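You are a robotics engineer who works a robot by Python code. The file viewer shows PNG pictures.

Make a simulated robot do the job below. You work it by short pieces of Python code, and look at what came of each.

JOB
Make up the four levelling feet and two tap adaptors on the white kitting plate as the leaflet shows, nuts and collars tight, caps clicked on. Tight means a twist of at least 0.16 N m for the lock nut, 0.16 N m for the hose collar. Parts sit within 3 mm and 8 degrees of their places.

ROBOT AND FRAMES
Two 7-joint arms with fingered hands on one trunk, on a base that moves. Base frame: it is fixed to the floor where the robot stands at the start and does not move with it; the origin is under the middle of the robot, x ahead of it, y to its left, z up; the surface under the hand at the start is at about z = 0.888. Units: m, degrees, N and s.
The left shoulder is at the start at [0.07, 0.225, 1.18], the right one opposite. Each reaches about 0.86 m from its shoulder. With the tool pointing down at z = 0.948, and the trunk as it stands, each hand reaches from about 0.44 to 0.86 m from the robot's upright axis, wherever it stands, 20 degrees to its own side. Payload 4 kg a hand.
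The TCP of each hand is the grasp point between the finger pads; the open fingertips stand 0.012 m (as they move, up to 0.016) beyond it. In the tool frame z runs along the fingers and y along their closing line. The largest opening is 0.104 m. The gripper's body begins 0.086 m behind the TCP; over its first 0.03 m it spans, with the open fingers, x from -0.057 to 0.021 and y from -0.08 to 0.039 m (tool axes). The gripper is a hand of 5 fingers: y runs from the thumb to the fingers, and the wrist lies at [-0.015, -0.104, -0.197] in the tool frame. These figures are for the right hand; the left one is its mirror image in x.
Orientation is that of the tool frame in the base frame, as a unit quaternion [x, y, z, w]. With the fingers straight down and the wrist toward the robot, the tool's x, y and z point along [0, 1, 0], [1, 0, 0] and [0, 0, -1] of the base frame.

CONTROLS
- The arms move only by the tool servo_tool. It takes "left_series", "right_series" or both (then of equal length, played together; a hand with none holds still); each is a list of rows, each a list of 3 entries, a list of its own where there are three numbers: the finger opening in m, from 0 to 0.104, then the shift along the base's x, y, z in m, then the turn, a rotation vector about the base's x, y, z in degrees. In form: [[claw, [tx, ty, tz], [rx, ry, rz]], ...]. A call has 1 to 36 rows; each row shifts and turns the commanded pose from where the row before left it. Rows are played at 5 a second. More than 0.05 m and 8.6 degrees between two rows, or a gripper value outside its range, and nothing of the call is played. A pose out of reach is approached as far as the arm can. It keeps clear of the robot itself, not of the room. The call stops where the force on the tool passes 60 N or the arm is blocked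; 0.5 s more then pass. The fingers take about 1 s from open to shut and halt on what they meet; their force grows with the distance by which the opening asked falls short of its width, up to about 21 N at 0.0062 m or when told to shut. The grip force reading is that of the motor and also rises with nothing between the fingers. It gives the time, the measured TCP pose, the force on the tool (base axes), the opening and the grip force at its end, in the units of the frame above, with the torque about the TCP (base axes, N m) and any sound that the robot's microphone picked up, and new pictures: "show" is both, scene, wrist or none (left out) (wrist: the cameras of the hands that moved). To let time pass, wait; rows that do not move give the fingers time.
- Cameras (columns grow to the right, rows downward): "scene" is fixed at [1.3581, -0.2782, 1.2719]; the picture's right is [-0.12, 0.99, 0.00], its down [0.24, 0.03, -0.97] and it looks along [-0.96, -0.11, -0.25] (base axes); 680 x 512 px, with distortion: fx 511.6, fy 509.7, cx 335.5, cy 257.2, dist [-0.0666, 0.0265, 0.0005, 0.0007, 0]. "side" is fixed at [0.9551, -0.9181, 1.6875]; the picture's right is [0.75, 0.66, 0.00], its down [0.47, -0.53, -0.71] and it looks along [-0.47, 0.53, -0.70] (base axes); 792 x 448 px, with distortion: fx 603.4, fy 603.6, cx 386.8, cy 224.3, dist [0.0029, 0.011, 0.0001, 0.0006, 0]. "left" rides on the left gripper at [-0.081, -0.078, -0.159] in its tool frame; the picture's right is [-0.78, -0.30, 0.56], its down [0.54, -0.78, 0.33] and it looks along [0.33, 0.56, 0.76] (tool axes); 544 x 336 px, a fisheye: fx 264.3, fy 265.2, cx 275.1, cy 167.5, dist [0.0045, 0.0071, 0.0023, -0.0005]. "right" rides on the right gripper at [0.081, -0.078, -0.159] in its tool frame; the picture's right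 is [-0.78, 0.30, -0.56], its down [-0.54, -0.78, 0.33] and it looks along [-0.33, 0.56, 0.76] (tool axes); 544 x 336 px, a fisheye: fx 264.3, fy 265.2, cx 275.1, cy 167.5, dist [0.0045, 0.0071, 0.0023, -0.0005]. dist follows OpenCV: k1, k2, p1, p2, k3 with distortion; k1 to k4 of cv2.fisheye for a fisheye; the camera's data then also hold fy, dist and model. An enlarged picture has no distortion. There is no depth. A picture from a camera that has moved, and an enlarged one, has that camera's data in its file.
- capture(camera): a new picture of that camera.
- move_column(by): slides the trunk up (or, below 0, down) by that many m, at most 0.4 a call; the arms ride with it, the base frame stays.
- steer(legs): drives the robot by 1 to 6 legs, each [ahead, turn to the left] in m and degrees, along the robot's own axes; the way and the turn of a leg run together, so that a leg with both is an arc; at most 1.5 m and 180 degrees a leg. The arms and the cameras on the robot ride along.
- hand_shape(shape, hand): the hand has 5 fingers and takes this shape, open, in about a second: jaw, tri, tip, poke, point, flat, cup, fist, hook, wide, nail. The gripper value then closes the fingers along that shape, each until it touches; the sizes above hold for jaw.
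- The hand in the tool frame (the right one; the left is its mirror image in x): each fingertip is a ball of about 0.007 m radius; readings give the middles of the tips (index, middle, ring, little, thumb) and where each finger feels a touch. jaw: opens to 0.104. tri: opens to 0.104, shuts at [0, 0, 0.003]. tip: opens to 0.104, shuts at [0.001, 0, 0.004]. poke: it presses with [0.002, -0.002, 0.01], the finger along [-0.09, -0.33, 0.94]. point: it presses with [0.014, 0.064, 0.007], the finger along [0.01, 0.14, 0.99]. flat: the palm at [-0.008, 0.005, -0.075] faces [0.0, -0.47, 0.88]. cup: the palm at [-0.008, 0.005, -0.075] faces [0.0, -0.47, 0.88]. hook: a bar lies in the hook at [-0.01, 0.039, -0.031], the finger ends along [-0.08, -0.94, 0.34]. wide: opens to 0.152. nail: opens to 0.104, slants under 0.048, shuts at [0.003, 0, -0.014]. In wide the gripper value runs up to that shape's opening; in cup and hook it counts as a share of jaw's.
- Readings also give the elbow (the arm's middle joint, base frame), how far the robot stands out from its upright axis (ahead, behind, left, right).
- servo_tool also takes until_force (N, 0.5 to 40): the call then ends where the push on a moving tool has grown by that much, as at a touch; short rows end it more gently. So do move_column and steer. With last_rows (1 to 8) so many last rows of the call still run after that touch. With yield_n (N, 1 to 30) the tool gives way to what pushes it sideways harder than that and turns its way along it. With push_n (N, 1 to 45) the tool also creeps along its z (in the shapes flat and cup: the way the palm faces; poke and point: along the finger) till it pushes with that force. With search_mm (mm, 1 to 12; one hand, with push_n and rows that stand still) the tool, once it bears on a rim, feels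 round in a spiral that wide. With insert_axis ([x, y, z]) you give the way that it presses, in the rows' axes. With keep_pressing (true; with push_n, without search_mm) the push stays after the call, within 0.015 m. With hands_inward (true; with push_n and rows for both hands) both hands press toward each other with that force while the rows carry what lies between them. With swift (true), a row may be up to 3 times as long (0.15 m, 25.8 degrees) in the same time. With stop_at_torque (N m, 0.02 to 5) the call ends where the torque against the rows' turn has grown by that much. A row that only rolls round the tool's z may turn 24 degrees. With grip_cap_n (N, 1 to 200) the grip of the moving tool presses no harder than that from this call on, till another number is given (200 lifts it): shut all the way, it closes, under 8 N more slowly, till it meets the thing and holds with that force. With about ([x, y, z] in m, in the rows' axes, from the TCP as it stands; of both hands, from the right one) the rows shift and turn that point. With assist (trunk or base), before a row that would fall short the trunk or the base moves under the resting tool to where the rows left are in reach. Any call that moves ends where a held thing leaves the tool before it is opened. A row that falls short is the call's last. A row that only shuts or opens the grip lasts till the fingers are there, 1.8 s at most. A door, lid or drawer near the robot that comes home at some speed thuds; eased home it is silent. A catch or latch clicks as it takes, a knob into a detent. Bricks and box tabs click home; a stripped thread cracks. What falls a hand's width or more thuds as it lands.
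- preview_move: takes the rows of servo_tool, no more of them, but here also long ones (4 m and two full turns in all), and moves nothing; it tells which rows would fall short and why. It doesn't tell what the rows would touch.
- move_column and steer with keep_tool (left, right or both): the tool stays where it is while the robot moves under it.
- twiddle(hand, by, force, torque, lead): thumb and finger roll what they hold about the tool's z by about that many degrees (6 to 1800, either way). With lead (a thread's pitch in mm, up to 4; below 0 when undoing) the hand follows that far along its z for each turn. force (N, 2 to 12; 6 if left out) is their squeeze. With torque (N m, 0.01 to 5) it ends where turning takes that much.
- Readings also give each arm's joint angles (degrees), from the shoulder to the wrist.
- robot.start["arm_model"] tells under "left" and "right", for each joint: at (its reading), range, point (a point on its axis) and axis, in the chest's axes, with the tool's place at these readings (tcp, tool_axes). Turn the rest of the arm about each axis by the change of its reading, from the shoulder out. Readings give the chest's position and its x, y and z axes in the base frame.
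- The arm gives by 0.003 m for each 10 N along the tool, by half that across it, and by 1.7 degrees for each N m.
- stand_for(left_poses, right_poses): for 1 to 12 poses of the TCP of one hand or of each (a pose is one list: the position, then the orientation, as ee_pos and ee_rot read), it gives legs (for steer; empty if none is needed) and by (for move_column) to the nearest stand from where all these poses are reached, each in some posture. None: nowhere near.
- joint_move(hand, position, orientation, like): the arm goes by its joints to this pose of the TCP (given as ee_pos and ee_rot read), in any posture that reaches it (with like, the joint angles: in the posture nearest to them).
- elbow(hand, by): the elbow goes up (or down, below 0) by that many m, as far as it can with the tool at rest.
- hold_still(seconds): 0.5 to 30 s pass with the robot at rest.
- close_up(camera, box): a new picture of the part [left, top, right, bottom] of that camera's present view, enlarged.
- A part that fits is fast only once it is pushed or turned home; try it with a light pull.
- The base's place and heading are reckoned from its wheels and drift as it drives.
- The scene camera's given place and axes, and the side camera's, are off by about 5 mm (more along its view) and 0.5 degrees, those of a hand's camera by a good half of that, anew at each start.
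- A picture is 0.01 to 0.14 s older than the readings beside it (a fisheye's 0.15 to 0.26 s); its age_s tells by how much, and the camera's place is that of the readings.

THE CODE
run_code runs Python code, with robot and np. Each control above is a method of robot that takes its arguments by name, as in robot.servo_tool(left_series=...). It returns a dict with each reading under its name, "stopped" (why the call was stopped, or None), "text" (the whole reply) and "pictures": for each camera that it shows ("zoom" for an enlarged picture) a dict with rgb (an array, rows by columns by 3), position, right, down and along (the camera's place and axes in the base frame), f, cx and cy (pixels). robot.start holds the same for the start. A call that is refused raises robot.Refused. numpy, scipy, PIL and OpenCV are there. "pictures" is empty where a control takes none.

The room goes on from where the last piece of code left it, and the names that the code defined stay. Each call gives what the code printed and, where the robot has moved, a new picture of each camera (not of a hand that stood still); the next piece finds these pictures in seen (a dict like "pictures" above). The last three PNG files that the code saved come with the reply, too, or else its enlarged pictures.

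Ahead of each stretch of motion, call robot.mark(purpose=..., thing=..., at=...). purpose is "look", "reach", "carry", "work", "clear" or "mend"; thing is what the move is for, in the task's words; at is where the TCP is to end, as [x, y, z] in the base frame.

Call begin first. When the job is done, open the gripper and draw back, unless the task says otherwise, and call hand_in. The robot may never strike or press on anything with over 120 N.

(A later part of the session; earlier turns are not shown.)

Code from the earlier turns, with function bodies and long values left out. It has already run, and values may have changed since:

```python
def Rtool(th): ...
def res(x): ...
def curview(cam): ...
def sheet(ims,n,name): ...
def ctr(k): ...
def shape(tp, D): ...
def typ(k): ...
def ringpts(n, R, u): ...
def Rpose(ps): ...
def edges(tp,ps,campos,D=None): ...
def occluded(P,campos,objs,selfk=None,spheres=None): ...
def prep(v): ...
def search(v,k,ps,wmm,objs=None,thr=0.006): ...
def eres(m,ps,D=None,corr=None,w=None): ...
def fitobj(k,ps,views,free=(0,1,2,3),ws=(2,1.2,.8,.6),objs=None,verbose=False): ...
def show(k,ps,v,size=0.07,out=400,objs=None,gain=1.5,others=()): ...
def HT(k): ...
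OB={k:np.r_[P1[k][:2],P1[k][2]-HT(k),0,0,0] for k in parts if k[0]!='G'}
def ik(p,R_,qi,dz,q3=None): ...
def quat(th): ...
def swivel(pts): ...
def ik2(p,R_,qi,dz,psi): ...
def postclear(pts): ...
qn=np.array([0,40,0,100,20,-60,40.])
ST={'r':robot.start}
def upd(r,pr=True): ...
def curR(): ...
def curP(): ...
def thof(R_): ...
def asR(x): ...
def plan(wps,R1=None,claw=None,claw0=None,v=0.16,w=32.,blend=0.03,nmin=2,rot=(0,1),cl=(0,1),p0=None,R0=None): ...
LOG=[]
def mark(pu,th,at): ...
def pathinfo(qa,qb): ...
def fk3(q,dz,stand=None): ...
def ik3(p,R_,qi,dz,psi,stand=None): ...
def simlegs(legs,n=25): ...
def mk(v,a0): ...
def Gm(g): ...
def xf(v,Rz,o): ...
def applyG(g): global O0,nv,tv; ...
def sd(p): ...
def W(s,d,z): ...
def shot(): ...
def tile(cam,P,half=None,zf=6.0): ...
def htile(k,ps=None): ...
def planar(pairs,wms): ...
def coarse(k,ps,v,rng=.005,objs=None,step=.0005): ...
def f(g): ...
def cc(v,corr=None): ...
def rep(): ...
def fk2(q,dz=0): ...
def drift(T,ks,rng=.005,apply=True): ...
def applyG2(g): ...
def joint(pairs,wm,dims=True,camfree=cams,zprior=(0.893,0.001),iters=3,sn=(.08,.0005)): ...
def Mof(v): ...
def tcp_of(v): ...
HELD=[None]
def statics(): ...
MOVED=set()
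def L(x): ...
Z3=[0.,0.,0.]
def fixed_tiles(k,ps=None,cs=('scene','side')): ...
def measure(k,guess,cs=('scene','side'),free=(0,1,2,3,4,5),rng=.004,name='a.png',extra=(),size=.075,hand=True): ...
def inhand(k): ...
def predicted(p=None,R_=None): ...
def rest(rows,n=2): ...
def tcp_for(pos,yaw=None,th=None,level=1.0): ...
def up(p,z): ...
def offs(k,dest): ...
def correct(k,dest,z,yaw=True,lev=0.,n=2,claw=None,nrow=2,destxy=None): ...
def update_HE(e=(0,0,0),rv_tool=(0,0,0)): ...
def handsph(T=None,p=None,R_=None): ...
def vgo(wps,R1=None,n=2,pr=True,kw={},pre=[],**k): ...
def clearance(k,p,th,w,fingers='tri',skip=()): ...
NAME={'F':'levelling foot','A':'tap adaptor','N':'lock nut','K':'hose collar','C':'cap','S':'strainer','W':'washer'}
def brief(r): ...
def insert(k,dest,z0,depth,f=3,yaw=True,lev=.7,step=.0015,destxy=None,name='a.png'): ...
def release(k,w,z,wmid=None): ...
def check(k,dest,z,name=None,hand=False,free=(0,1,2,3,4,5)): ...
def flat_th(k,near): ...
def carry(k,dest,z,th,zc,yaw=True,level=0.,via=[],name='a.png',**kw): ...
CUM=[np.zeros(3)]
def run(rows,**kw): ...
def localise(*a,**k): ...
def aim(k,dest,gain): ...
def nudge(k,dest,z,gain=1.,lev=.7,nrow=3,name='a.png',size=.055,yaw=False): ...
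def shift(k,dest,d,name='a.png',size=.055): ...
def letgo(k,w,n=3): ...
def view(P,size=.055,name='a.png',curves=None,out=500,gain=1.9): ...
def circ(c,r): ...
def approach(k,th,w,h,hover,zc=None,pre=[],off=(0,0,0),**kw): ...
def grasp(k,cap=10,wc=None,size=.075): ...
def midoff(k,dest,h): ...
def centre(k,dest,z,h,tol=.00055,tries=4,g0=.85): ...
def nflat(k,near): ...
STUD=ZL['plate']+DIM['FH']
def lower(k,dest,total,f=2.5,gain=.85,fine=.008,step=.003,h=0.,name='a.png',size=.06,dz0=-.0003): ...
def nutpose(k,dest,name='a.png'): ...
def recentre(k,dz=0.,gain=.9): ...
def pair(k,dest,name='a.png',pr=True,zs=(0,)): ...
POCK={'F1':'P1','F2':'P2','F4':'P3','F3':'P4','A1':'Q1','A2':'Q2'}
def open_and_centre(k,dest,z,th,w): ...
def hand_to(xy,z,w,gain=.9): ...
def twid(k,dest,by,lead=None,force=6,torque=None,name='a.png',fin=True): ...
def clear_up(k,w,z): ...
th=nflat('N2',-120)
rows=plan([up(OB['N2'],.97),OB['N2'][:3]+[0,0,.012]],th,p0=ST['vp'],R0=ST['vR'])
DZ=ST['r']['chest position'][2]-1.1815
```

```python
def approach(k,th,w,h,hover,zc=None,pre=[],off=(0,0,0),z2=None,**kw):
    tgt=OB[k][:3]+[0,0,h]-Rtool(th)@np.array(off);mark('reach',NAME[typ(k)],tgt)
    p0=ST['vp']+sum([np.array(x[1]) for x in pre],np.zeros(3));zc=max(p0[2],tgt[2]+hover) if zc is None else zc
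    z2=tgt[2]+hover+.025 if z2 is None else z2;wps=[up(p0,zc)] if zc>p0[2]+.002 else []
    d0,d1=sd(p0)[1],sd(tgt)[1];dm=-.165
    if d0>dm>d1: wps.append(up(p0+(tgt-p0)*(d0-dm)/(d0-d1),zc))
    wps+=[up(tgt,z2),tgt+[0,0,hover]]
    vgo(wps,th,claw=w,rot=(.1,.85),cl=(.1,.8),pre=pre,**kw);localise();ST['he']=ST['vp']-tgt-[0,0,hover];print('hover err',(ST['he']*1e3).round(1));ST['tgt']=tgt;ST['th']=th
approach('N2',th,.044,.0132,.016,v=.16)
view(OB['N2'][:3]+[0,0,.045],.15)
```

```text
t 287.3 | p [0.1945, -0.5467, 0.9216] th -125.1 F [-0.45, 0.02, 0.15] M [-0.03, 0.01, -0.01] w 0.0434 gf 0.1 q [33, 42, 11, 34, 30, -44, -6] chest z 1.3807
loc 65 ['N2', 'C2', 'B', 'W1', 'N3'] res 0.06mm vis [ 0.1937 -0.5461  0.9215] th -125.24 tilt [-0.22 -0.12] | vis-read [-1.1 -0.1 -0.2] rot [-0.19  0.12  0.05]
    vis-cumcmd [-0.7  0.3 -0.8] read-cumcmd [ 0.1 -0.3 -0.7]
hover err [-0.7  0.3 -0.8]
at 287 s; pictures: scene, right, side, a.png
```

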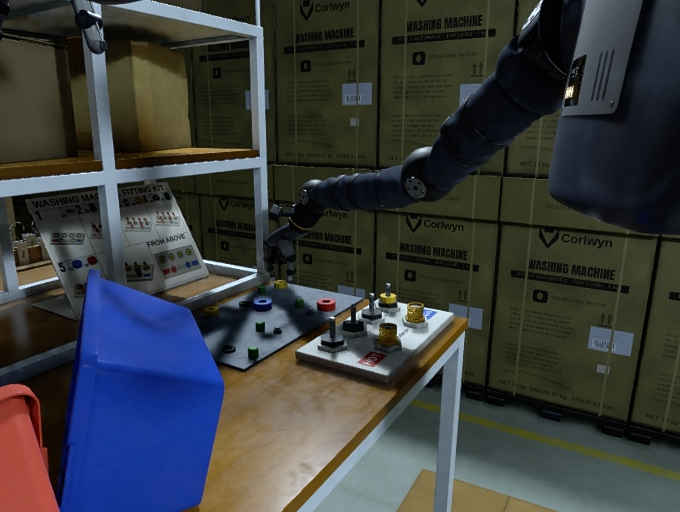

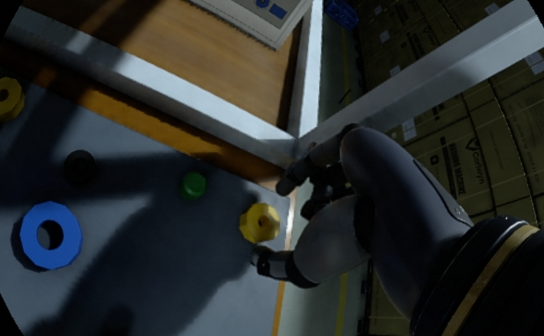

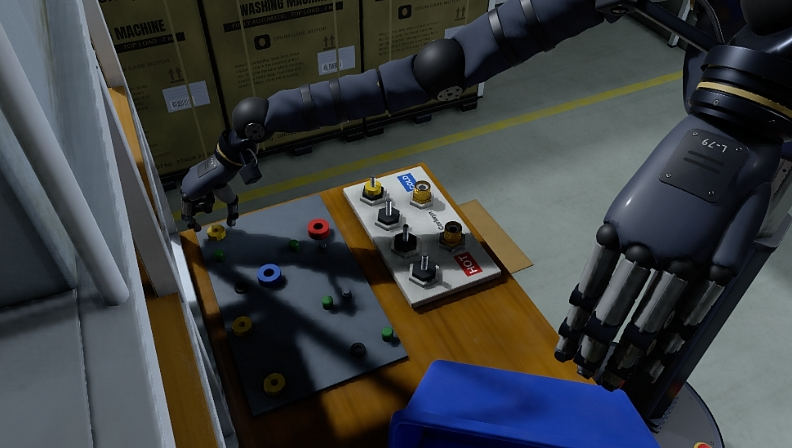

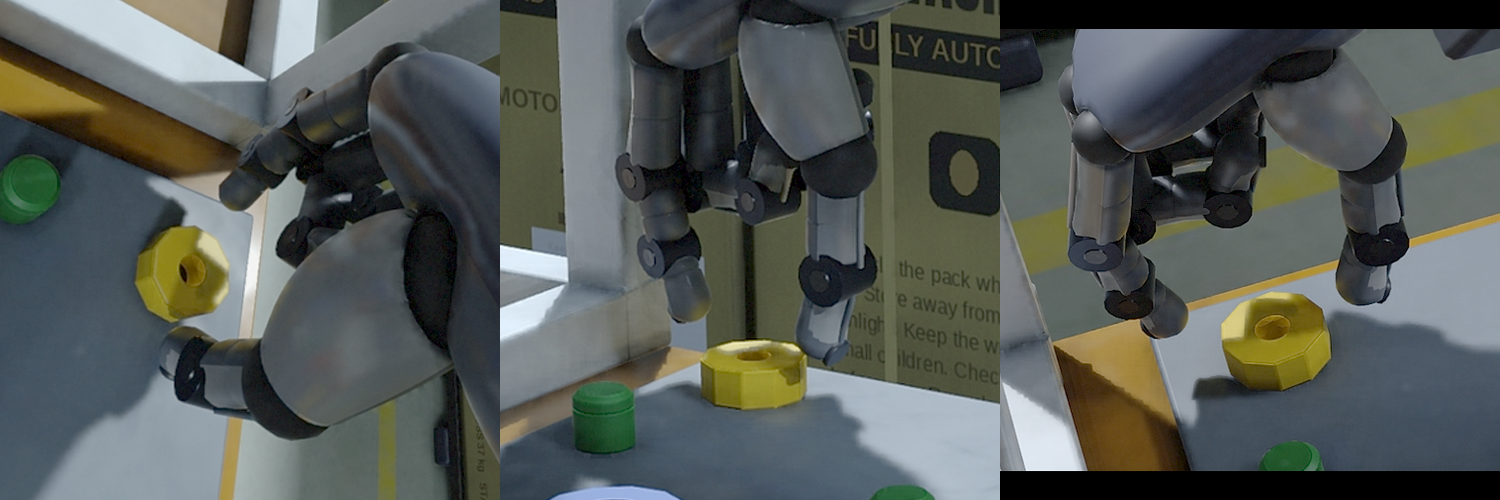

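```python
def carry(k,dest,z,th,zc,yaw=False,level=0.,name='a.png',size=.06,**kw):
    pT,RT=tcp_for(up(OB[dest],z),OB[dest][3] if yaw else None,th,level=level)
    mark('carry',NAME[typ(k)],pT-[0,0,.008]);p0=ST['vp'];d0,d1=sd(p0)[1],sd(pT)[1];zc=max(zc,pT[2]+.008)
    vgo([up(p0,p0[2]+.04),up(p0+(pT-p0)*(d0+.185)/(d0-d1),zc),up(pT,zc),pT],RT,rot=(.2,.85),blend=.02,**kw)
    localise();measure(k,predicted(),extra=[dest],name=name,size=size);inhand(k);offs(k,dest)
def ok_grip(t=4,e=.003): assert np.abs(ST['ih'][0][:2]).max()<e and np.abs(np.degrees(ST['ih'][1][:2,2])).max()<t
def nut_down(k,dest):
    for i in range(3):
        lower(k,dest,OB[k][2]-.9245,f=3,dz0=-.0003 if OB[k][2]>STUD+.0015 else .0001)
        if OB[k][2]<.9285: return True
    return False
grasp('N2',cap=8,wc=.036,size=.06);ok_grip()
carry('N2','F2',STUD+.003,-95,.984,v=.17)
assert np.linalg.norm(midoff('N2','F2',0))<.005 and np.abs(np.degrees(OB['N2'][4:])).max()<4
print(nut_down('N2','F2'))
```

```text
t 289.3 | p [0.1945, -0.5464, 0.9056] th -125.1 F [-0.28, -0.08, 0.16] M [-0.02, -0.02, -0.02] w 0.0295 gf 8.6 q [36, 41, 11, 27, 30, -40, -9] chest z 1.3807
   > right_touch: [[-0.0006, 0.0147, 0.0037], -, -, -, [0.0014, -0.0155, 0.0021]]
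[[0.0, 0.0204, 0.0044], [-0.0087, -0.0036, -0.054], [-0.0246, -0.0064, -0.0609], [-0.0364, -0.0081, -0.0679], [-0.0006, -0.0207, 0.0014]]
loc 66 ['C2', 'B', 'W1', 'N3'] res 0.05mm vis [ 0.1941 -0.5474  0.9058] th -125.25 tilt [-0.14 -0.04] | vis-read [-2.3 -0.7 -0.6] rot [-0.14  0.03  0.02]
    vis-cumcmd [-0.8 -0.8 -1.1] read-cumcmd [-0.4  0.2 -1.2]
grasp err [-0.3 -1.  -0.5]
N2 [ 0.1935 -0.5472  0.8931] [32.6  0.8 -0. ] [('right', 137, 0.07), ('scene', 134, 0.15), ('side', 152, 0.12)]
in hand: pos [-0.5  0.2 12.7] axis [0.4 0.8]
t 293.0 | p [0.4117, -0.3195, 0.9737] th -94.9 F [0.09, -0.15, -0.38] M [-0.03, 0.01, 0.01] w 0.0293 gf 7.9 q [-37, 29, 38, 119, 48, -61, -9] chest z 1.3807
   > right_touch: [[-0.0009, 0.0155, 0.004], -, -, -, [0.0011, -0.0147, 0.0024]]
loc 67 ['F2', 'P2', 'N1', 'F4', 'F1', 'P3', 'A1', 'P1', 'A2'] res 0.08mm vis [ 0.4123 -0.3185  0.9736] th -95.03 tilt [0.07 0.01] | vis-read [-1.2  0.8 -0.4] rot [-0.06 -0.09  0.  ]
    vis-cumcmd [-0.9 -0.7 -0.1] read-cumcmd [-1.6 -1.7  0.1]
N2 [ 0.4115 -0.3186  0.9601] [63.   0.8  0.2] [('right', 134, 0.06), ('scene', 150, 0.1), ('side', 127, 0.06)]
in hand: pos [-0.9  0.1 13.4] axis [0.3 0.8]
offset to F2 xy mm [-0.46  0.21] z 0.9601 yaw -2.2 tilt [0.8 0.2]
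t 297.4 | p [0.4136, -0.3188, 0.9397] th -94.9 F [-0.85, 0.09, 2.63] M [-0.02, 0.01, -0.01] w 0.0292 gf 8.0 q [-36, 27, 34, 114, 47, -56, -12] chest z 1.3806
   > right_touch: [[-0.0014, 0.0149, 0.0043], -, -, -, [0.0017, -0.0156, 0.0025]]
   > stopped in row 20 (right hand): the force on the tool changed by as much as was asked; the commanded pose now lies on the row's line, as far along as the tool got
loc 68 ['F2', 'P2', 'F4', 'P3', 'F1', 'A1', 'N1', 'P1', 'Q1'] res 0.08mm vis [ 0.4132 -0.3188  0.9401] th -95.02 tilt [ 0.18 -0.05] | vis-read [-2.6 -0.2 -0.3] rot [-0.15 -0.17  0.16]
    vis-cumcmd [0. 0. 0.] read-cumcmd [ 0.4 -0.  -0.4]
N2 [ 0.4123 -0.3187  0.9271] [63.3  0.1 -0.4] [('right', 91, 0.03), ('scene', 113, 0.05), ('side', 87, 0.05)]
in hand: pos [-0.9 -0.  13. ] axis [-0.2  0.2]
offset to F2 xy mm [0.42 0.03] z 0.9271 yaw -1.9 tilt [ 0.1 -0.4]
True
at 297 s; pictures: scene, right, side, a.png
```

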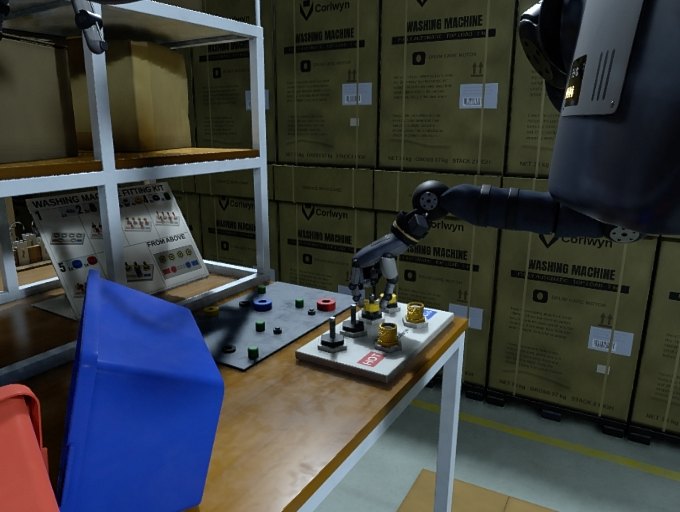

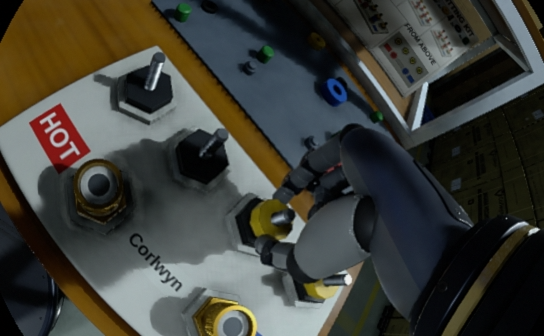

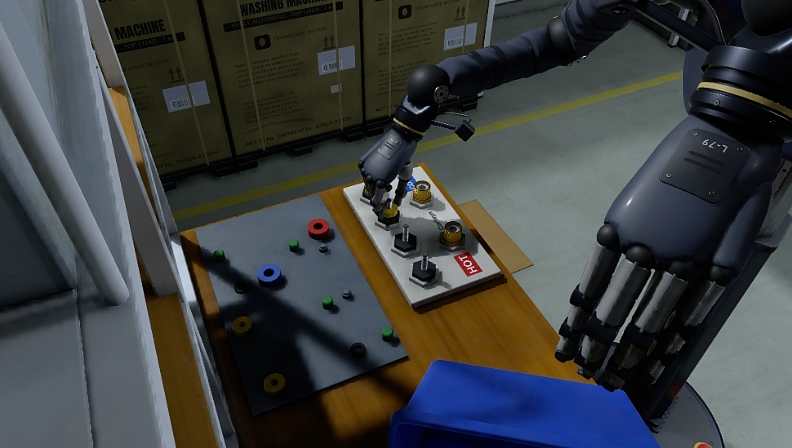

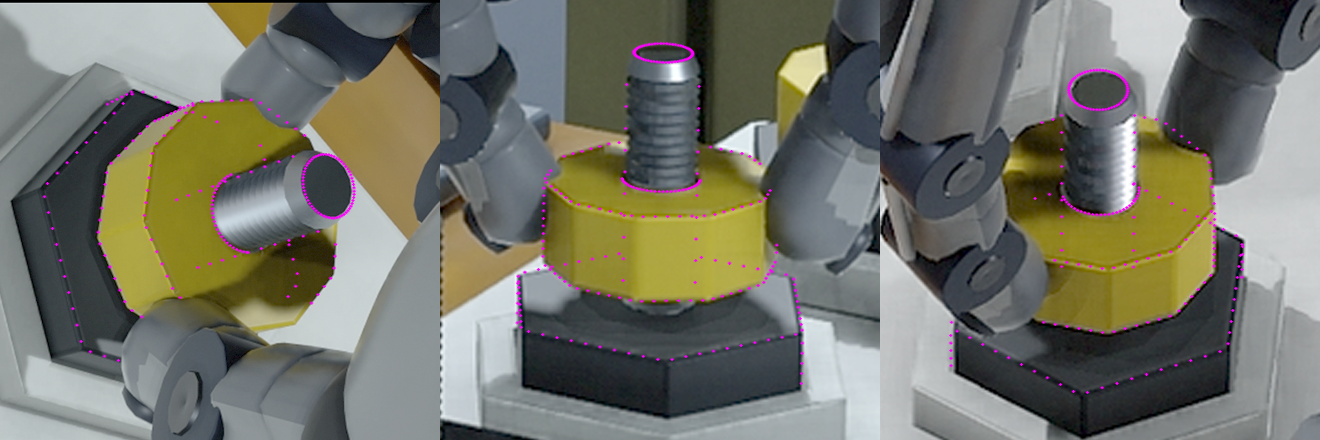

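```python
def spin_nut(k,dest):
    lead=float(np.clip((ST['vp'][2]-.0007-.9355)/1000*360e3,.3,2))
    r=twid(k,dest,1000,lead=round(lead,2),torque=.25,fin=False)
    if 'rose to' in r['text']: return r
    e=np.linalg.norm(OB[k][:2]-ST['vp'][:2])
    if e>.0018 or not .9340<ST['vp'][2]<.9362: hand_to(OB[k][:2],.9352,.037)
    return twid(k,dest,480,lead=.1,torque=.25)
r=spin_nut('N2','F2')
```

```text
t 347.0 | p [0.4132, -0.3189, 0.9363] th -95.0 F [0.1, 0.3, -0.4] M [0.04, -0.01, -0.02] w 0.034 gf 0.0 q [-36, 27, 34, 114, 47, -56, -12] chest z 1.3807
   > fingers rolled: 1000.0
   > strokes: 25
loc 69 ['F2', 'P2', 'F4', 'F1', 'P3', 'N1', 'A1', 'Q1', 'P1'] res 0.07mm vis [ 0.4129 -0.3191  0.9357] th -95.06 tilt [0.13 0.05] | vis-read [ 0.1 -1.  -1.4] rot [-0.14 -0.22  0.01]
    vis-cumcmd [0. 0. 0.] read-cumcmd [0.3 0.2 0.6]
N2 [ 0.4122 -0.3185  0.9221] [62.4  0.2 -0.2] [('right', 122, 0.04), ('scene', 132, 0.05), ('side', 83, 0.07)]
sank 5.03 mm; yaw change (mod) 35.1
offset to F2 xy mm [0.27 0.24] z 0.9221 yaw -2.8 tilt [ 0.2 -0.2]
in hand: pos [-0.8 -0.5 13.6] axis [-0.1  0.1]
t 381.1 | p [0.4115, -0.3193, 0.9347] th -142.6 F [-0.08, 0.09, 0.1] M [-0.02, 0.01, 0.02] w 0.0413 gf 0.0 q [-20, 4, 34, 121, -1, -72, 26] chest z 1.3807
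   > fingers rolled: 299.0
   > strokes: 8
   > stopped: the twist at the wrist rose to the torque asked for
loc 70 ['F2', 'P2', 'F4', 'A1', 'P3', 'Q1', 'P1', 'R', 'F3'] res 0.08mm vis [ 0.411  -0.3201  0.9356] th -142.67 tilt [-0.1  -0.05] | vis-read [-2.3  0.6 -1.1] rot [-0.03 -0.02 -0.01]
    vis-cumcmd [0. 0. 0.] read-cumcmd [ 0.5  0.8 -0.9]
F2 [ 0.4124 -0.3185  0.9049] tilt [ 0.  -0.4] yaw in pocket -3.9 | N2 [ 0.4122 -0.3185  0.9212] rel yaw 5.1 height over base 16.30
at 381 s; pictures: scene, right, side, a.png
```

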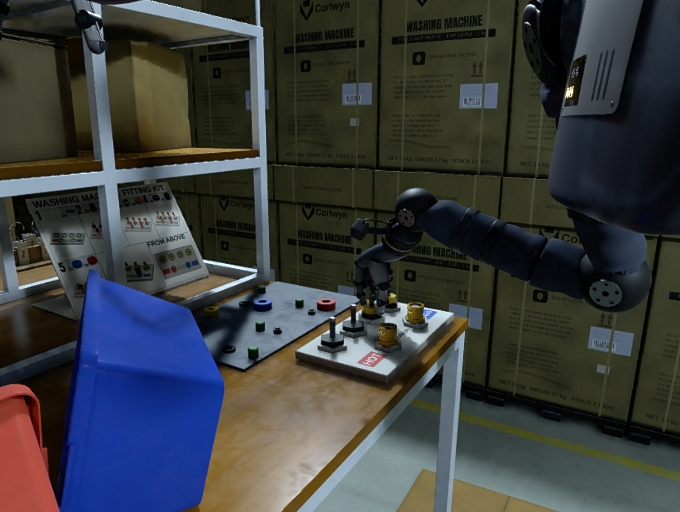

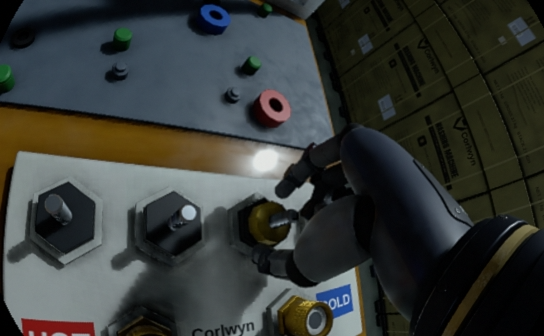

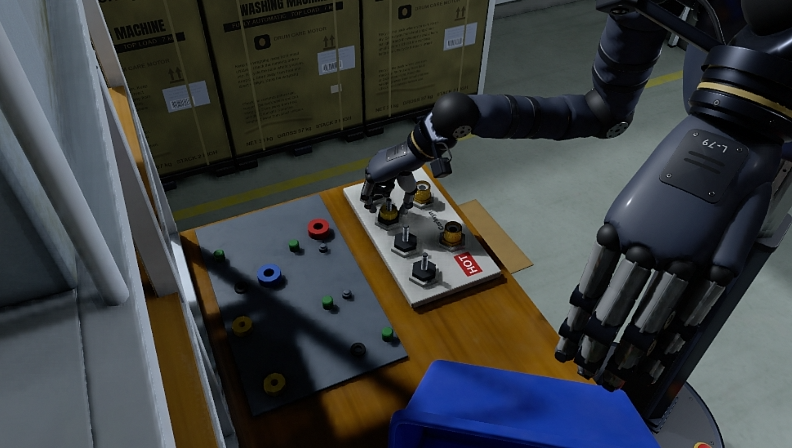

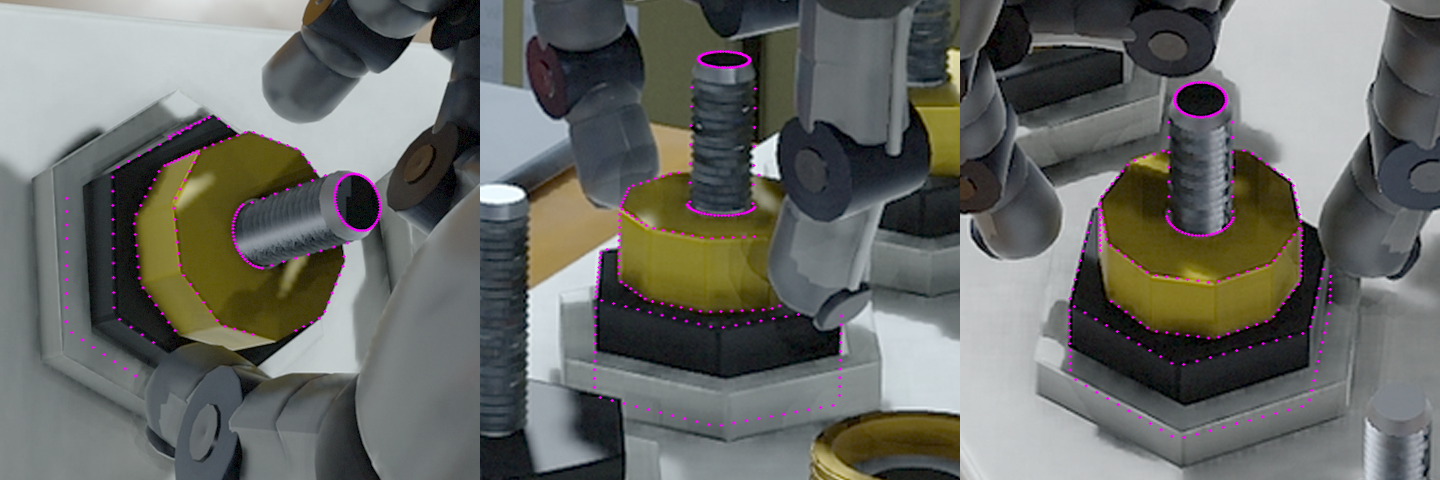

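```python
clear_up('N2',.044,.984)
th=nflat('N3',-105);print([(float(a),b) for a,b in clearance('N3',OB['N3'][:3]+[0,0,.013],th,.044,'tip')])
approach('N3',th,.044,.0132,.016,v=.17)
grasp('N3',cap=8,wc=.036,size=.06);ok_grip()
carry('N3','F4',STUD+.003,-92,.984,v=.17)
assert np.linalg.norm(midoff('N3','F4',0))<.005 and np.abs(np.degrees(OB['N3'][4:])).max()<4
print(nut_down('N3','F4'))
```

```text
[(12.9, 'rail'), (54.5, 'B'), (56.3, 'W1')]
t 386.2 | p [0.3955, -0.6434, 0.9228] th -102.3 F [0.04, 0.04, -0.1] M [-0.02, -0.01, 0.0] w 0.0435 gf 0.0 q [33, 28, 3, 51, 26, -52, -8] chest z 1.3808
loc 71 ['N3', 'N4', 'W1', 'C2', 'W2'] res 0.05mm vis [ 0.3946 -0.6452  0.9224] th -102.47 tilt [ 0.06 -0.12] | vis-read [-1.6 -2.2 -0.7] rot [-0.08 -0.02 -0.07]
    vis-cumcmd [0.8 1.3 0.1] read-cumcmd [1.7 3.1 0.5]
hover err [0.8 1.3 0.1]
t 388.6 | p [0.3941, -0.6469, 0.9066] th -102.3 F [-0.07, -0.15, -0.1] M [-0.02, 0.0, 0.01] w 0.0304 gf 8.2 q [34, 27, 3, 46, 27, -48, -10] chest z 1.3808
   > right_touch: [[0.0008, 0.0158, 0.0024], -, -, -, [-0.0003, -0.0152, 0.0021]]
[[0.0007, 0.0199, 0.0041], [-0.0088, -0.005, -0.0518], [-0.0248, -0.0068, -0.0605], [-0.0361, -0.0083, -0.0662], [-0.0001, -0.0208, 0.0021]]
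loc 72 ['W1', 'N4', 'C2', 'W2'] res 0.05mm vis [ 0.3932 -0.6474  0.906 ] th -102.46 tilt [ 0.09 -0.17] | vis-read [-1.9 -1.5 -0.8] rot [-0.04 -0.02 -0.07]
    vis-cumcmd [-0.  -0.1 -0.2] read-cumcmd [0.8 0.5 0.4]
grasp err [-0.6 -1.  -0.3]
N3 [ 0.3937 -0.648   0.8932] [27.7  0.1 -0. ] [('right', 135, 0.03), ('scene', 136, 0.11), ('side', 144, 0.05)]
in hand: pos [ 0.6  0.4 12.8] axis [0.2 0.3]
t 392.3 | p [0.4784, -0.3461, 0.974] th -91.9 F [-0.47, 0.09, -0.31] M [-0.04, 0.0, -0.03] w 0.0273 gf 7.3 q [-31, 26, 29, 125, 38, -66, -4] chest z 1.3809
   > right_touch: [[0.0009, 0.0163, 0.0032], -, -, -, [0.0001, -0.0141, 0.0029]]
loc 73 ['F4', 'P3', 'N2', 'F2', 'F3', 'A2', 'P4', 'P2', 'Q2'] res 0.08mm vis [ 0.4777 -0.3469  0.9741] th -92.14 tilt [-0.14 -0.16] | vis-read [-0.8 -1.1  0. ] rot [-0.19  0.11 -0.01]
    vis-cumcmd [1.1 1.  1.2] read-cumcmd [1.7 1.7 1.1]
N3 [ 0.4778 -0.3475  0.9601] [40.6  0.2  0.7] [('right', 131, 0.06), ('scene', 149, 0.05), ('side', 124, 0.05)]
in hand: pos [ 0.1  0.6 14. ] axis [0.6 0.4]
offset to F4 xy mm [0.58 0.84] z 0.9601 yaw -24.8 tilt [0.2 0.7]
t 396.6 | p [0.4778, -0.3473, 0.9405] th -91.9 F [1.1, -0.3, 2.2] M [0.02, 0.01, -0.01] w 0.0281 gf 7.7 q [-30, 24, 26, 120, 37, -60, -6] chest z 1.3809
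   > right_touch: [[-0.0001, 0.0148, 0.0026], -, -, -, [-0.0004, -0.0153, 0.0029]]
   > stopped in row 19 (right hand): the force on the tool changed by as much as was asked; the commanded pose now lies on the row's line, as far along as the tool got
loc 74 ['F4', 'P3', 'F3', 'F2', 'N2', 'P4', 'A2', 'P2', 'Q2'] res 0.07mm vis [ 0.4773 -0.3482  0.9403] th -92.14 tilt [-0.12 -0.16] | vis-read [-2.1 -1.  -0.5] rot [-0.03  0.11 -0.07]
    vis-cumcmd [0. 0. 0.] read-cumcmd [0.5 0.9 0.2]
N3 [ 0.4773 -0.3483  0.9272] [40.9 -0.1 -0.3] [('right', 85, 0.04), ('scene', 106, 0.06), ('side', 84, 0.06)]
in hand: pos [-0.1  0.1 13.1] axis [-0.5  0.1]
offset to F4 xy mm [0.06 0.04] z 0.9272 yaw -24.5 tilt [-0.1 -0.3]
True
at 397 s; pictures: scene, right, side, a.png
```

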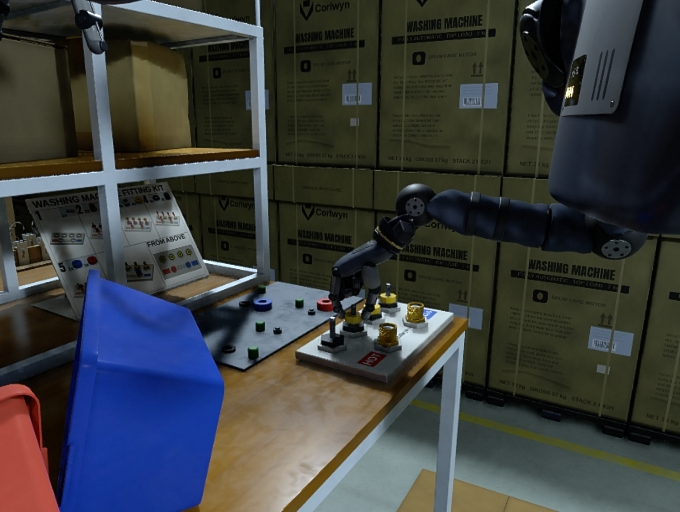

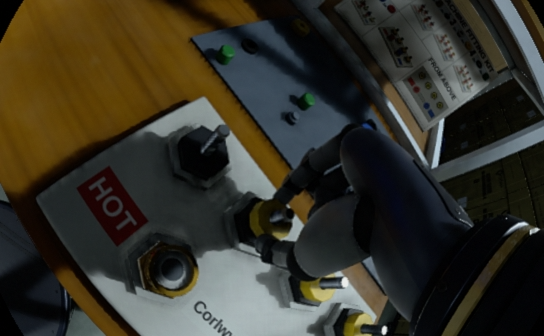

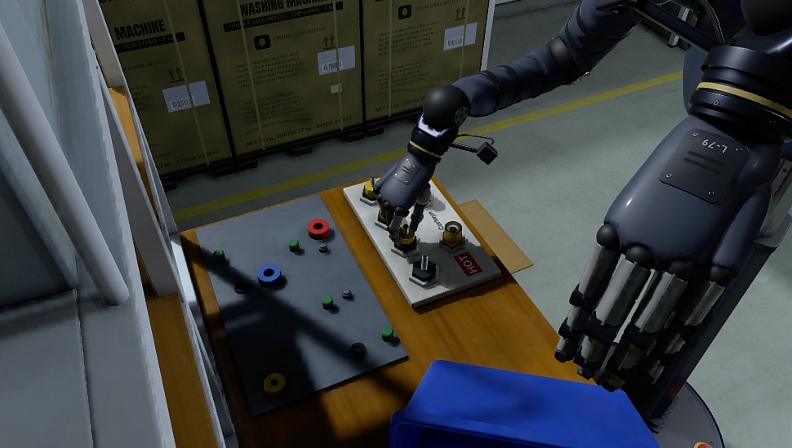

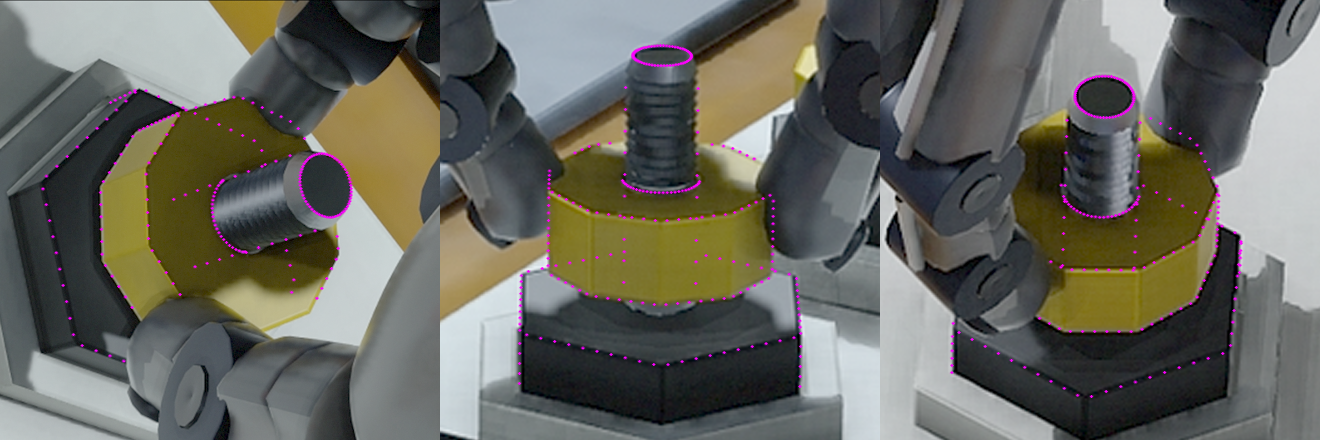

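```python
r=spin_nut('N3','F4')
```

```text
t 450.1 | p [0.4764, -0.3477, 0.9362] th -91.9 F [0.4, 0.2, -0.2] M [-0.03, -0.02, -0.02] w 0.0335 gf 0.0 q [-30, 24, 26, 119, 36, -60, -7] chest z 1.3809
   > fingers rolled: 1000.0
   > strokes: 27
loc 75 ['F4', 'P3', 'F3', 'F2', 'P4', 'N2', 'A2', 'P2', 'Q2'] res 0.07mm vis [ 0.4768 -0.3479  0.936 ] th -92.14 tilt [-0.13 -0.09] | vis-read [-1.6  0.4 -0.5] rot [-0.13  0.05 -0.02]
    vis-cumcmd [0. 0. 0.] read-cumcmd [-0.4  0.2  0.2]
N3 [ 0.4779 -0.3481  0.9223] [52.6 -0.1 -0.3] [('right', 123, 0.03), ('scene', 128, 0.07), ('side', 81, 0.07)]
sank 4.93 mm; yaw change (mod) 11.7
offset to F4 xy mm [0.73 0.24] z 0.9223 yaw -12.8 tilt [-0.1 -0.3]
in hand: pos [ 1.1  0.1 13.7] axis [-0.4 -0. ]
t 496.4 | p [0.4773, -0.3478, 0.9479] th -113.2 F [-0.27, -0.28, 0.31] M [0.01, 0.01, -0.03] w 0.0047 gf 3.7 q [-26, 14, 26, 124, 16, -68, 12] chest z 1.3809
   > right_touch: [[0.0021, 0.0039, 0.0048], -, -, -, [0.001, -0.0062, 0.0028]]
   > fingers rolled: 450.0
   > strokes: 13
   > stopped: the grip shut on nothing
loc 76 ['F4', 'P3', 'F3', 'P4', 'A2', 'P2', 'Q2', 'N1', 'F1'] res 0.07mm vis [ 0.4768 -0.3483  0.947 ] th -113.33 tilt [ 0.31 -0.  ] | vis-read [-1.9 -0.7 -0.1] rot [-0.08 -0.12  0.03]
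    vis-cumcmd [0. 0. 0.] read-cumcmd [0.5 0.5 0.9]
F4 [ 0.4785 -0.3481  0.905 ] tilt [-0.2  0. ] yaw in pocket 0.4 | N3 [ 0.4786 -0.348   0.9213] rel yaw 18.0 height over base 16.30
at 496 s; pictures: scene, right, side, a.png
```

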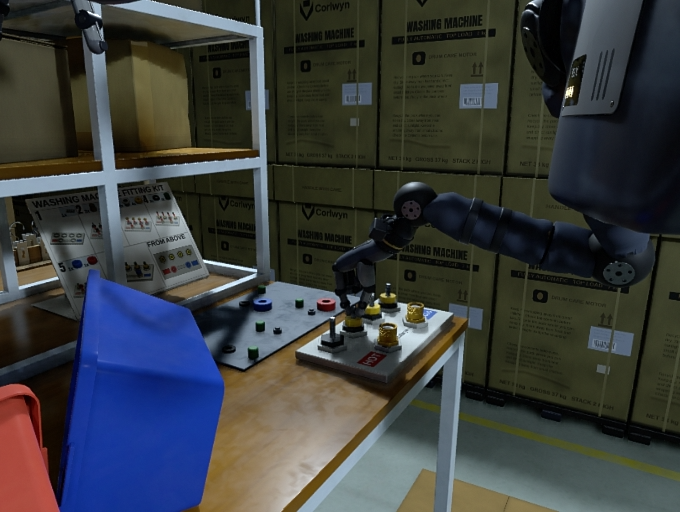

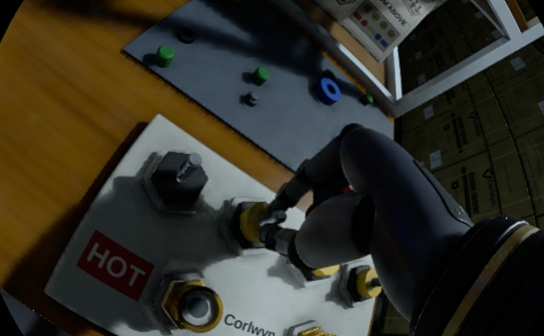

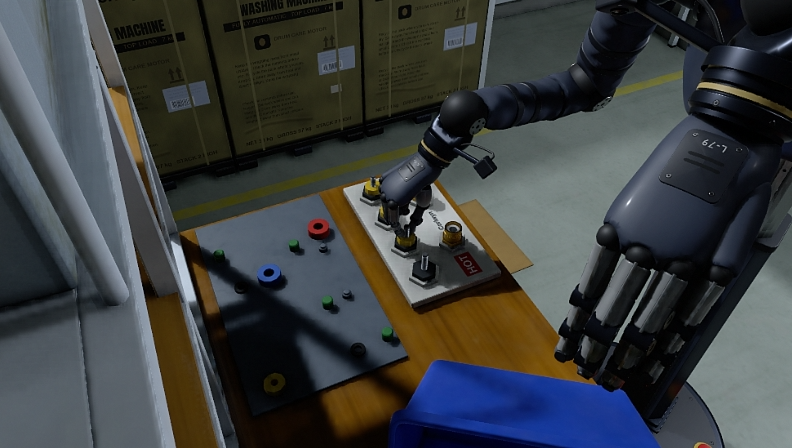

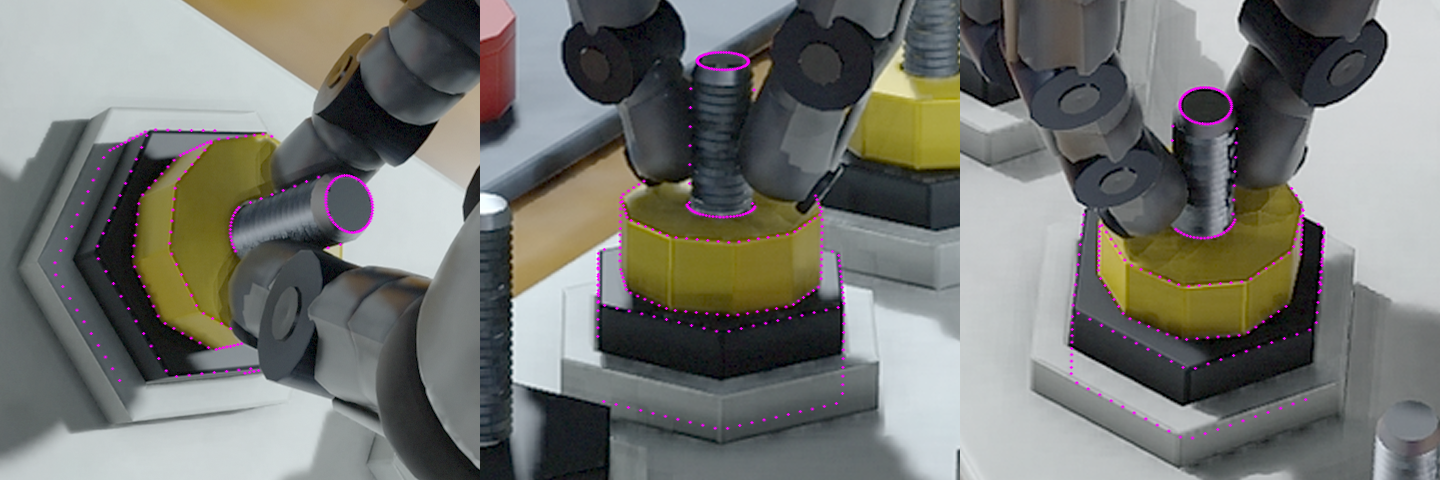

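```python
mark('mend','lock nut',up(OB['N3'],.9342))
vgo([up(OB['N3'],.9342)],nflat('N3',-98),pre=[[.025,[0,0,.0005],Z3],[.04,Z3,Z3],[.04,Z3,Z3],[.04,Z3,Z3]],v=.04,w=30);localise();inhand('N3')
if np.linalg.norm(ST['ih'][0][:2])>.0014 or not .0122<ST['ih'][0][2]<.0137: hand_to(OB['N3'][:2],.9342,.037,.75);inhand('N3')
r=twid('N3','F4',120,lead=.1,torque=.24)
```

```text
t 500.0 | p [0.4784, -0.3472, 0.9334] th -113.8 F [-0.22, 0.1, -0.04] M [0.02, 0.01, -0.02] w 0.0366 gf 0.0 q [-26, 13, 25, 123, 14, -66, 12] chest z 1.3809
loc 77 ['F4', 'P3', 'F3', 'P4', 'A2', 'Q2', 'N1', 'P1', 'F1'] res 0.07mm vis [ 0.4783 -0.3472  0.9341] th -113.83 tilt [-0.15 -0.03] | vis-read [-1.5 -1.2  0.5] rot [-0.08  0.07  0.04]
    vis-cumcmd [-0.3  0.7 -0.1] read-cumcmd [-0.2  0.8 -0.8]
in hand: pos [ 0.6  0.5 12.8] axis [-0.2 -0.1]
t 531.4 | p [0.477, -0.3471, 0.9348] th -93.4 F [0.3, -0.4, -0.6] M [-0.03, 0.04, -0.03] w 0.0499 gf 0.1 q [-34, 30, 22, 119, 35, -55, 2] chest z 1.3809
   > fingers rolled: 94.0
   > strokes: 3
   > stopped: the twist at the wrist rose to the torque asked for
loc 78 ['F4', 'P3', 'F3', 'P4', 'F2', 'A2', 'N2', 'Q2', 'N1'] res 0.08mm vis [ 0.4782 -0.3481  0.9345] th -95.50 tilt [-0.15 -0.31] | vis-read [-1.4  1.1  0.1] rot [ 0.07 -0.01 -1.97]
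    vis-cumcmd [0. 0. 0.] read-cumcmd [-1.2  1.   0.3]
F4 [ 0.4781 -0.3481  0.9049] tilt [ 0.  -0.2] yaw in pocket -2.8 | N3 [ 0.4779 -0.3481  0.9213] rel yaw 16.5 height over base 16.34
at 531 s; pictures: scene, right, side, a.png
```

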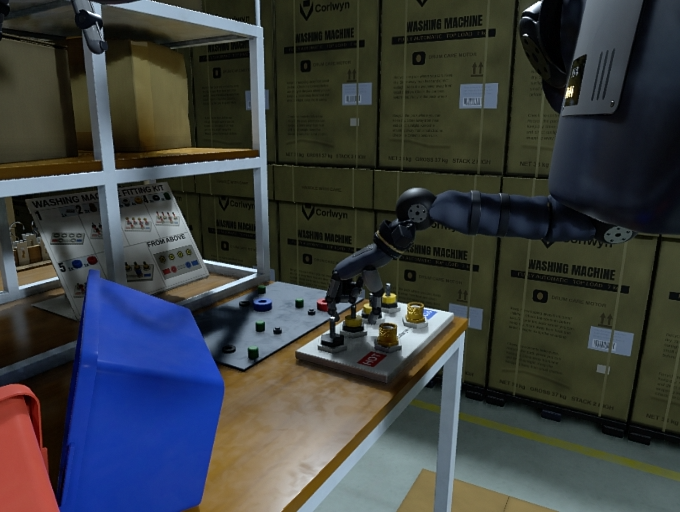

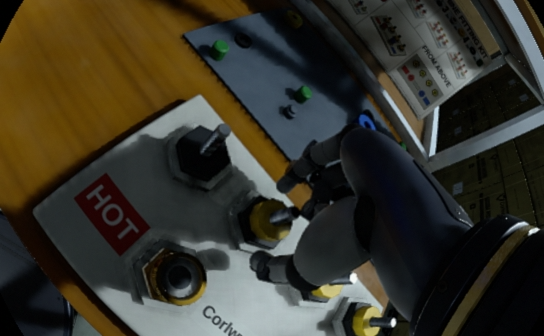

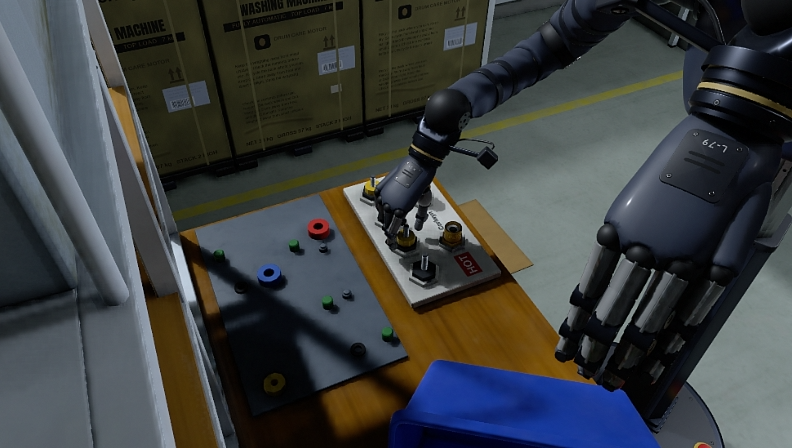

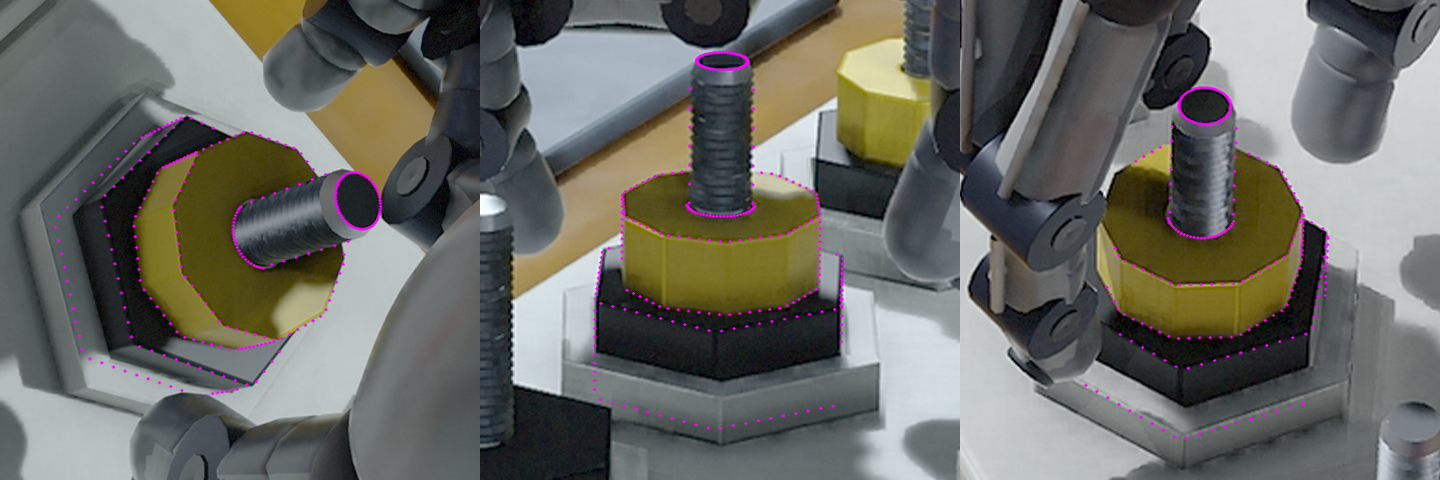

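```python
ST['vR']=curR()
clear_up('N3',.048,.984)
th=nflat('N4',-100);print([(float(a),b) for a,b in clearance('N4',OB['N4'][:3]+[0,0,.013],th,.044,'tip')])
approach('N4',th,.044,.0132,.016,v=.17)
grasp('N4',cap=8,wc=.036,size=.06);ok_grip()
carry('N4','F3',STUD+.003,-92,.984,v=.17)
assert np.linalg.norm(midoff('N4','F3',0))<.005 and np.abs(np.degrees(OB['N4'][4:])).max()<4
print(nut_down('N4','F3'))
```

```text
[(27.5, 'midpost'), (29.4, 'rail'), (81.9, 'W2')]
t 536.3 | p [0.5097, -0.68, 0.9211] th -97.3 F [0.21, 0.21, -0.17] M [0.02, 0.0, 0.0] w 0.0434 gf 0.1 q [35, 22, -10, 54, 22, -52, 3] chest z 1.3809
loc 79 ['N4'] res 0.03mm vis [ 0.5092 -0.6805  0.9219] th -97.29 tilt [ 0.28 -0.14] | vis-read [-0.9 -1.  -0.3] rot [-0.   -0.08  0.06]
    vis-cumcmd [-0.5 -0.1 -0.3] read-cumcmd [ 0.   0.4 -1.2]
hover err [-0.5 -0.1 -0.3]
t 538.7 | p [0.5092, -0.6793, 0.9076] th -97.3 F [0.04, 0.14, -0.05] M [-0.02, 0.02, -0.01] w 0.0267 gf 7.9 q [36, 22, -10, 52, 22, -49, 2] chest z 1.3809
   > right_touch: [[0.0011, 0.0155, 0.0037], -, -, -, [-0.0009, -0.016, 0.003]]
[[0.0001, 0.019, 0.0041], [-0.009, -0.0044, -0.0512], [-0.0247, -0.0068, -0.0599], [-0.0367, -0.0072, -0.0666], [0.0, -0.0207, 0.0027]]
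loc 80 [] res 0.00mm vis [ 0.511  -0.6782  0.9066] th -97.48 tilt [ 0.23 -0.18] | vis-read [0. 0. 0.] rot [0. 0. 0.]
    vis-cumcmd [1.  2.1 0. ] read-cumcmd [-0.8  1.   1.1]
grasp err [1.3 2.2 0.3]
N4 [ 0.5089 -0.6791  0.8921] [32.4  0.1  0.1] [('right', 58, 0.15), ('scene', 0, None), ('side', 134, 0.04)]
in hand: pos [-2.   1.1 14.4] axis [0.4 0.2]
t 542.4 | p [0.5424, -0.3795, 0.9748] th -92.1 F [0.36, -0.05, 0.24] M [0.01, 0.02, 0.0] w 0.027 gf 8.6 q [-26, 32, 12, 128, 26, -66, 14] chest z 1.3807
   > right_touch: [[0.0006, 0.0138, 0.004], -, -, -, [-0.0012, -0.0163, 0.0033]]
loc 81 ['F3', 'P4', 'N3', 'F4', 'P3', 'A2', 'Q2', 'N2', 'F2'] res 0.07mm vis [ 0.5436 -0.3794  0.9761] th -92.05 tilt [-0.16 -0.2 ] | vis-read [-2.4 -0.7  1.2] rot [-0.23  0.11 -0.06]
    vis-cumcmd [-0.6 -0.6  1.8] read-cumcmd [-1.8 -0.7  0.5]
N4 [ 0.5429 -0.3788  0.9611] [37.8 -0.9  0.8] [('right', 128, 0.22), ('scene', 144, 0.03), ('side', 121, 0.1)]
in hand: pos [-0.7 -0.6 14.9] axis [ 0.6 -0.7]
offset to F3 xy mm [-0.3  -1.12] z 0.9611 yaw -27.3 tilt [-0.9  0.8]
t 546.7 | p [0.5444, -0.3778, 0.9401] th -92.1 F [0.1, 0.1, 2.0] M [-0.04, 0.01, 0.02] w 0.0276 gf 7.7 q [-26, 30, 10, 123, 23, -61, 13] chest z 1.3806
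   > right_touch: [[0.0015, 0.015, 0.0037], -, -, -, [-0.0005, -0.0161, 0.0028]]
   > stopped in row 19 (right hand): the force on the tool changed by as much as was asked; the commanded pose now lies on the row's line, as far along as the tool got
loc 82 ['F3', 'P4', 'F4', 'N3', 'P3', 'N2', 'F2'] res 0.07mm vis [ 0.5444 -0.3784  0.9406] th -92.10 tilt [-0.21 -0.18] | vis-read [-1.1 -1.7 -1.4] rot [-0.13  0.06  0.09]
    vis-cumcmd [0. 0. 0.] read-cumcmd [-0.   0.6 -0.5]
N4 [ 0.5443 -0.3778  0.9272] [38.7 -0.  -0.3] [('right', 94, 0.07), ('scene', 106, 0.09), ('side', 81, 0.1)]
in hand: pos [-0.1 -0.6 13.4] axis [-0.5  0.2]
offset to F3 xy mm [ 1.18 -0.12] z 0.9272 yaw -26.4 tilt [-0.  -0.3]
True
at 547 s; pictures: scene, right, side, a.png
```

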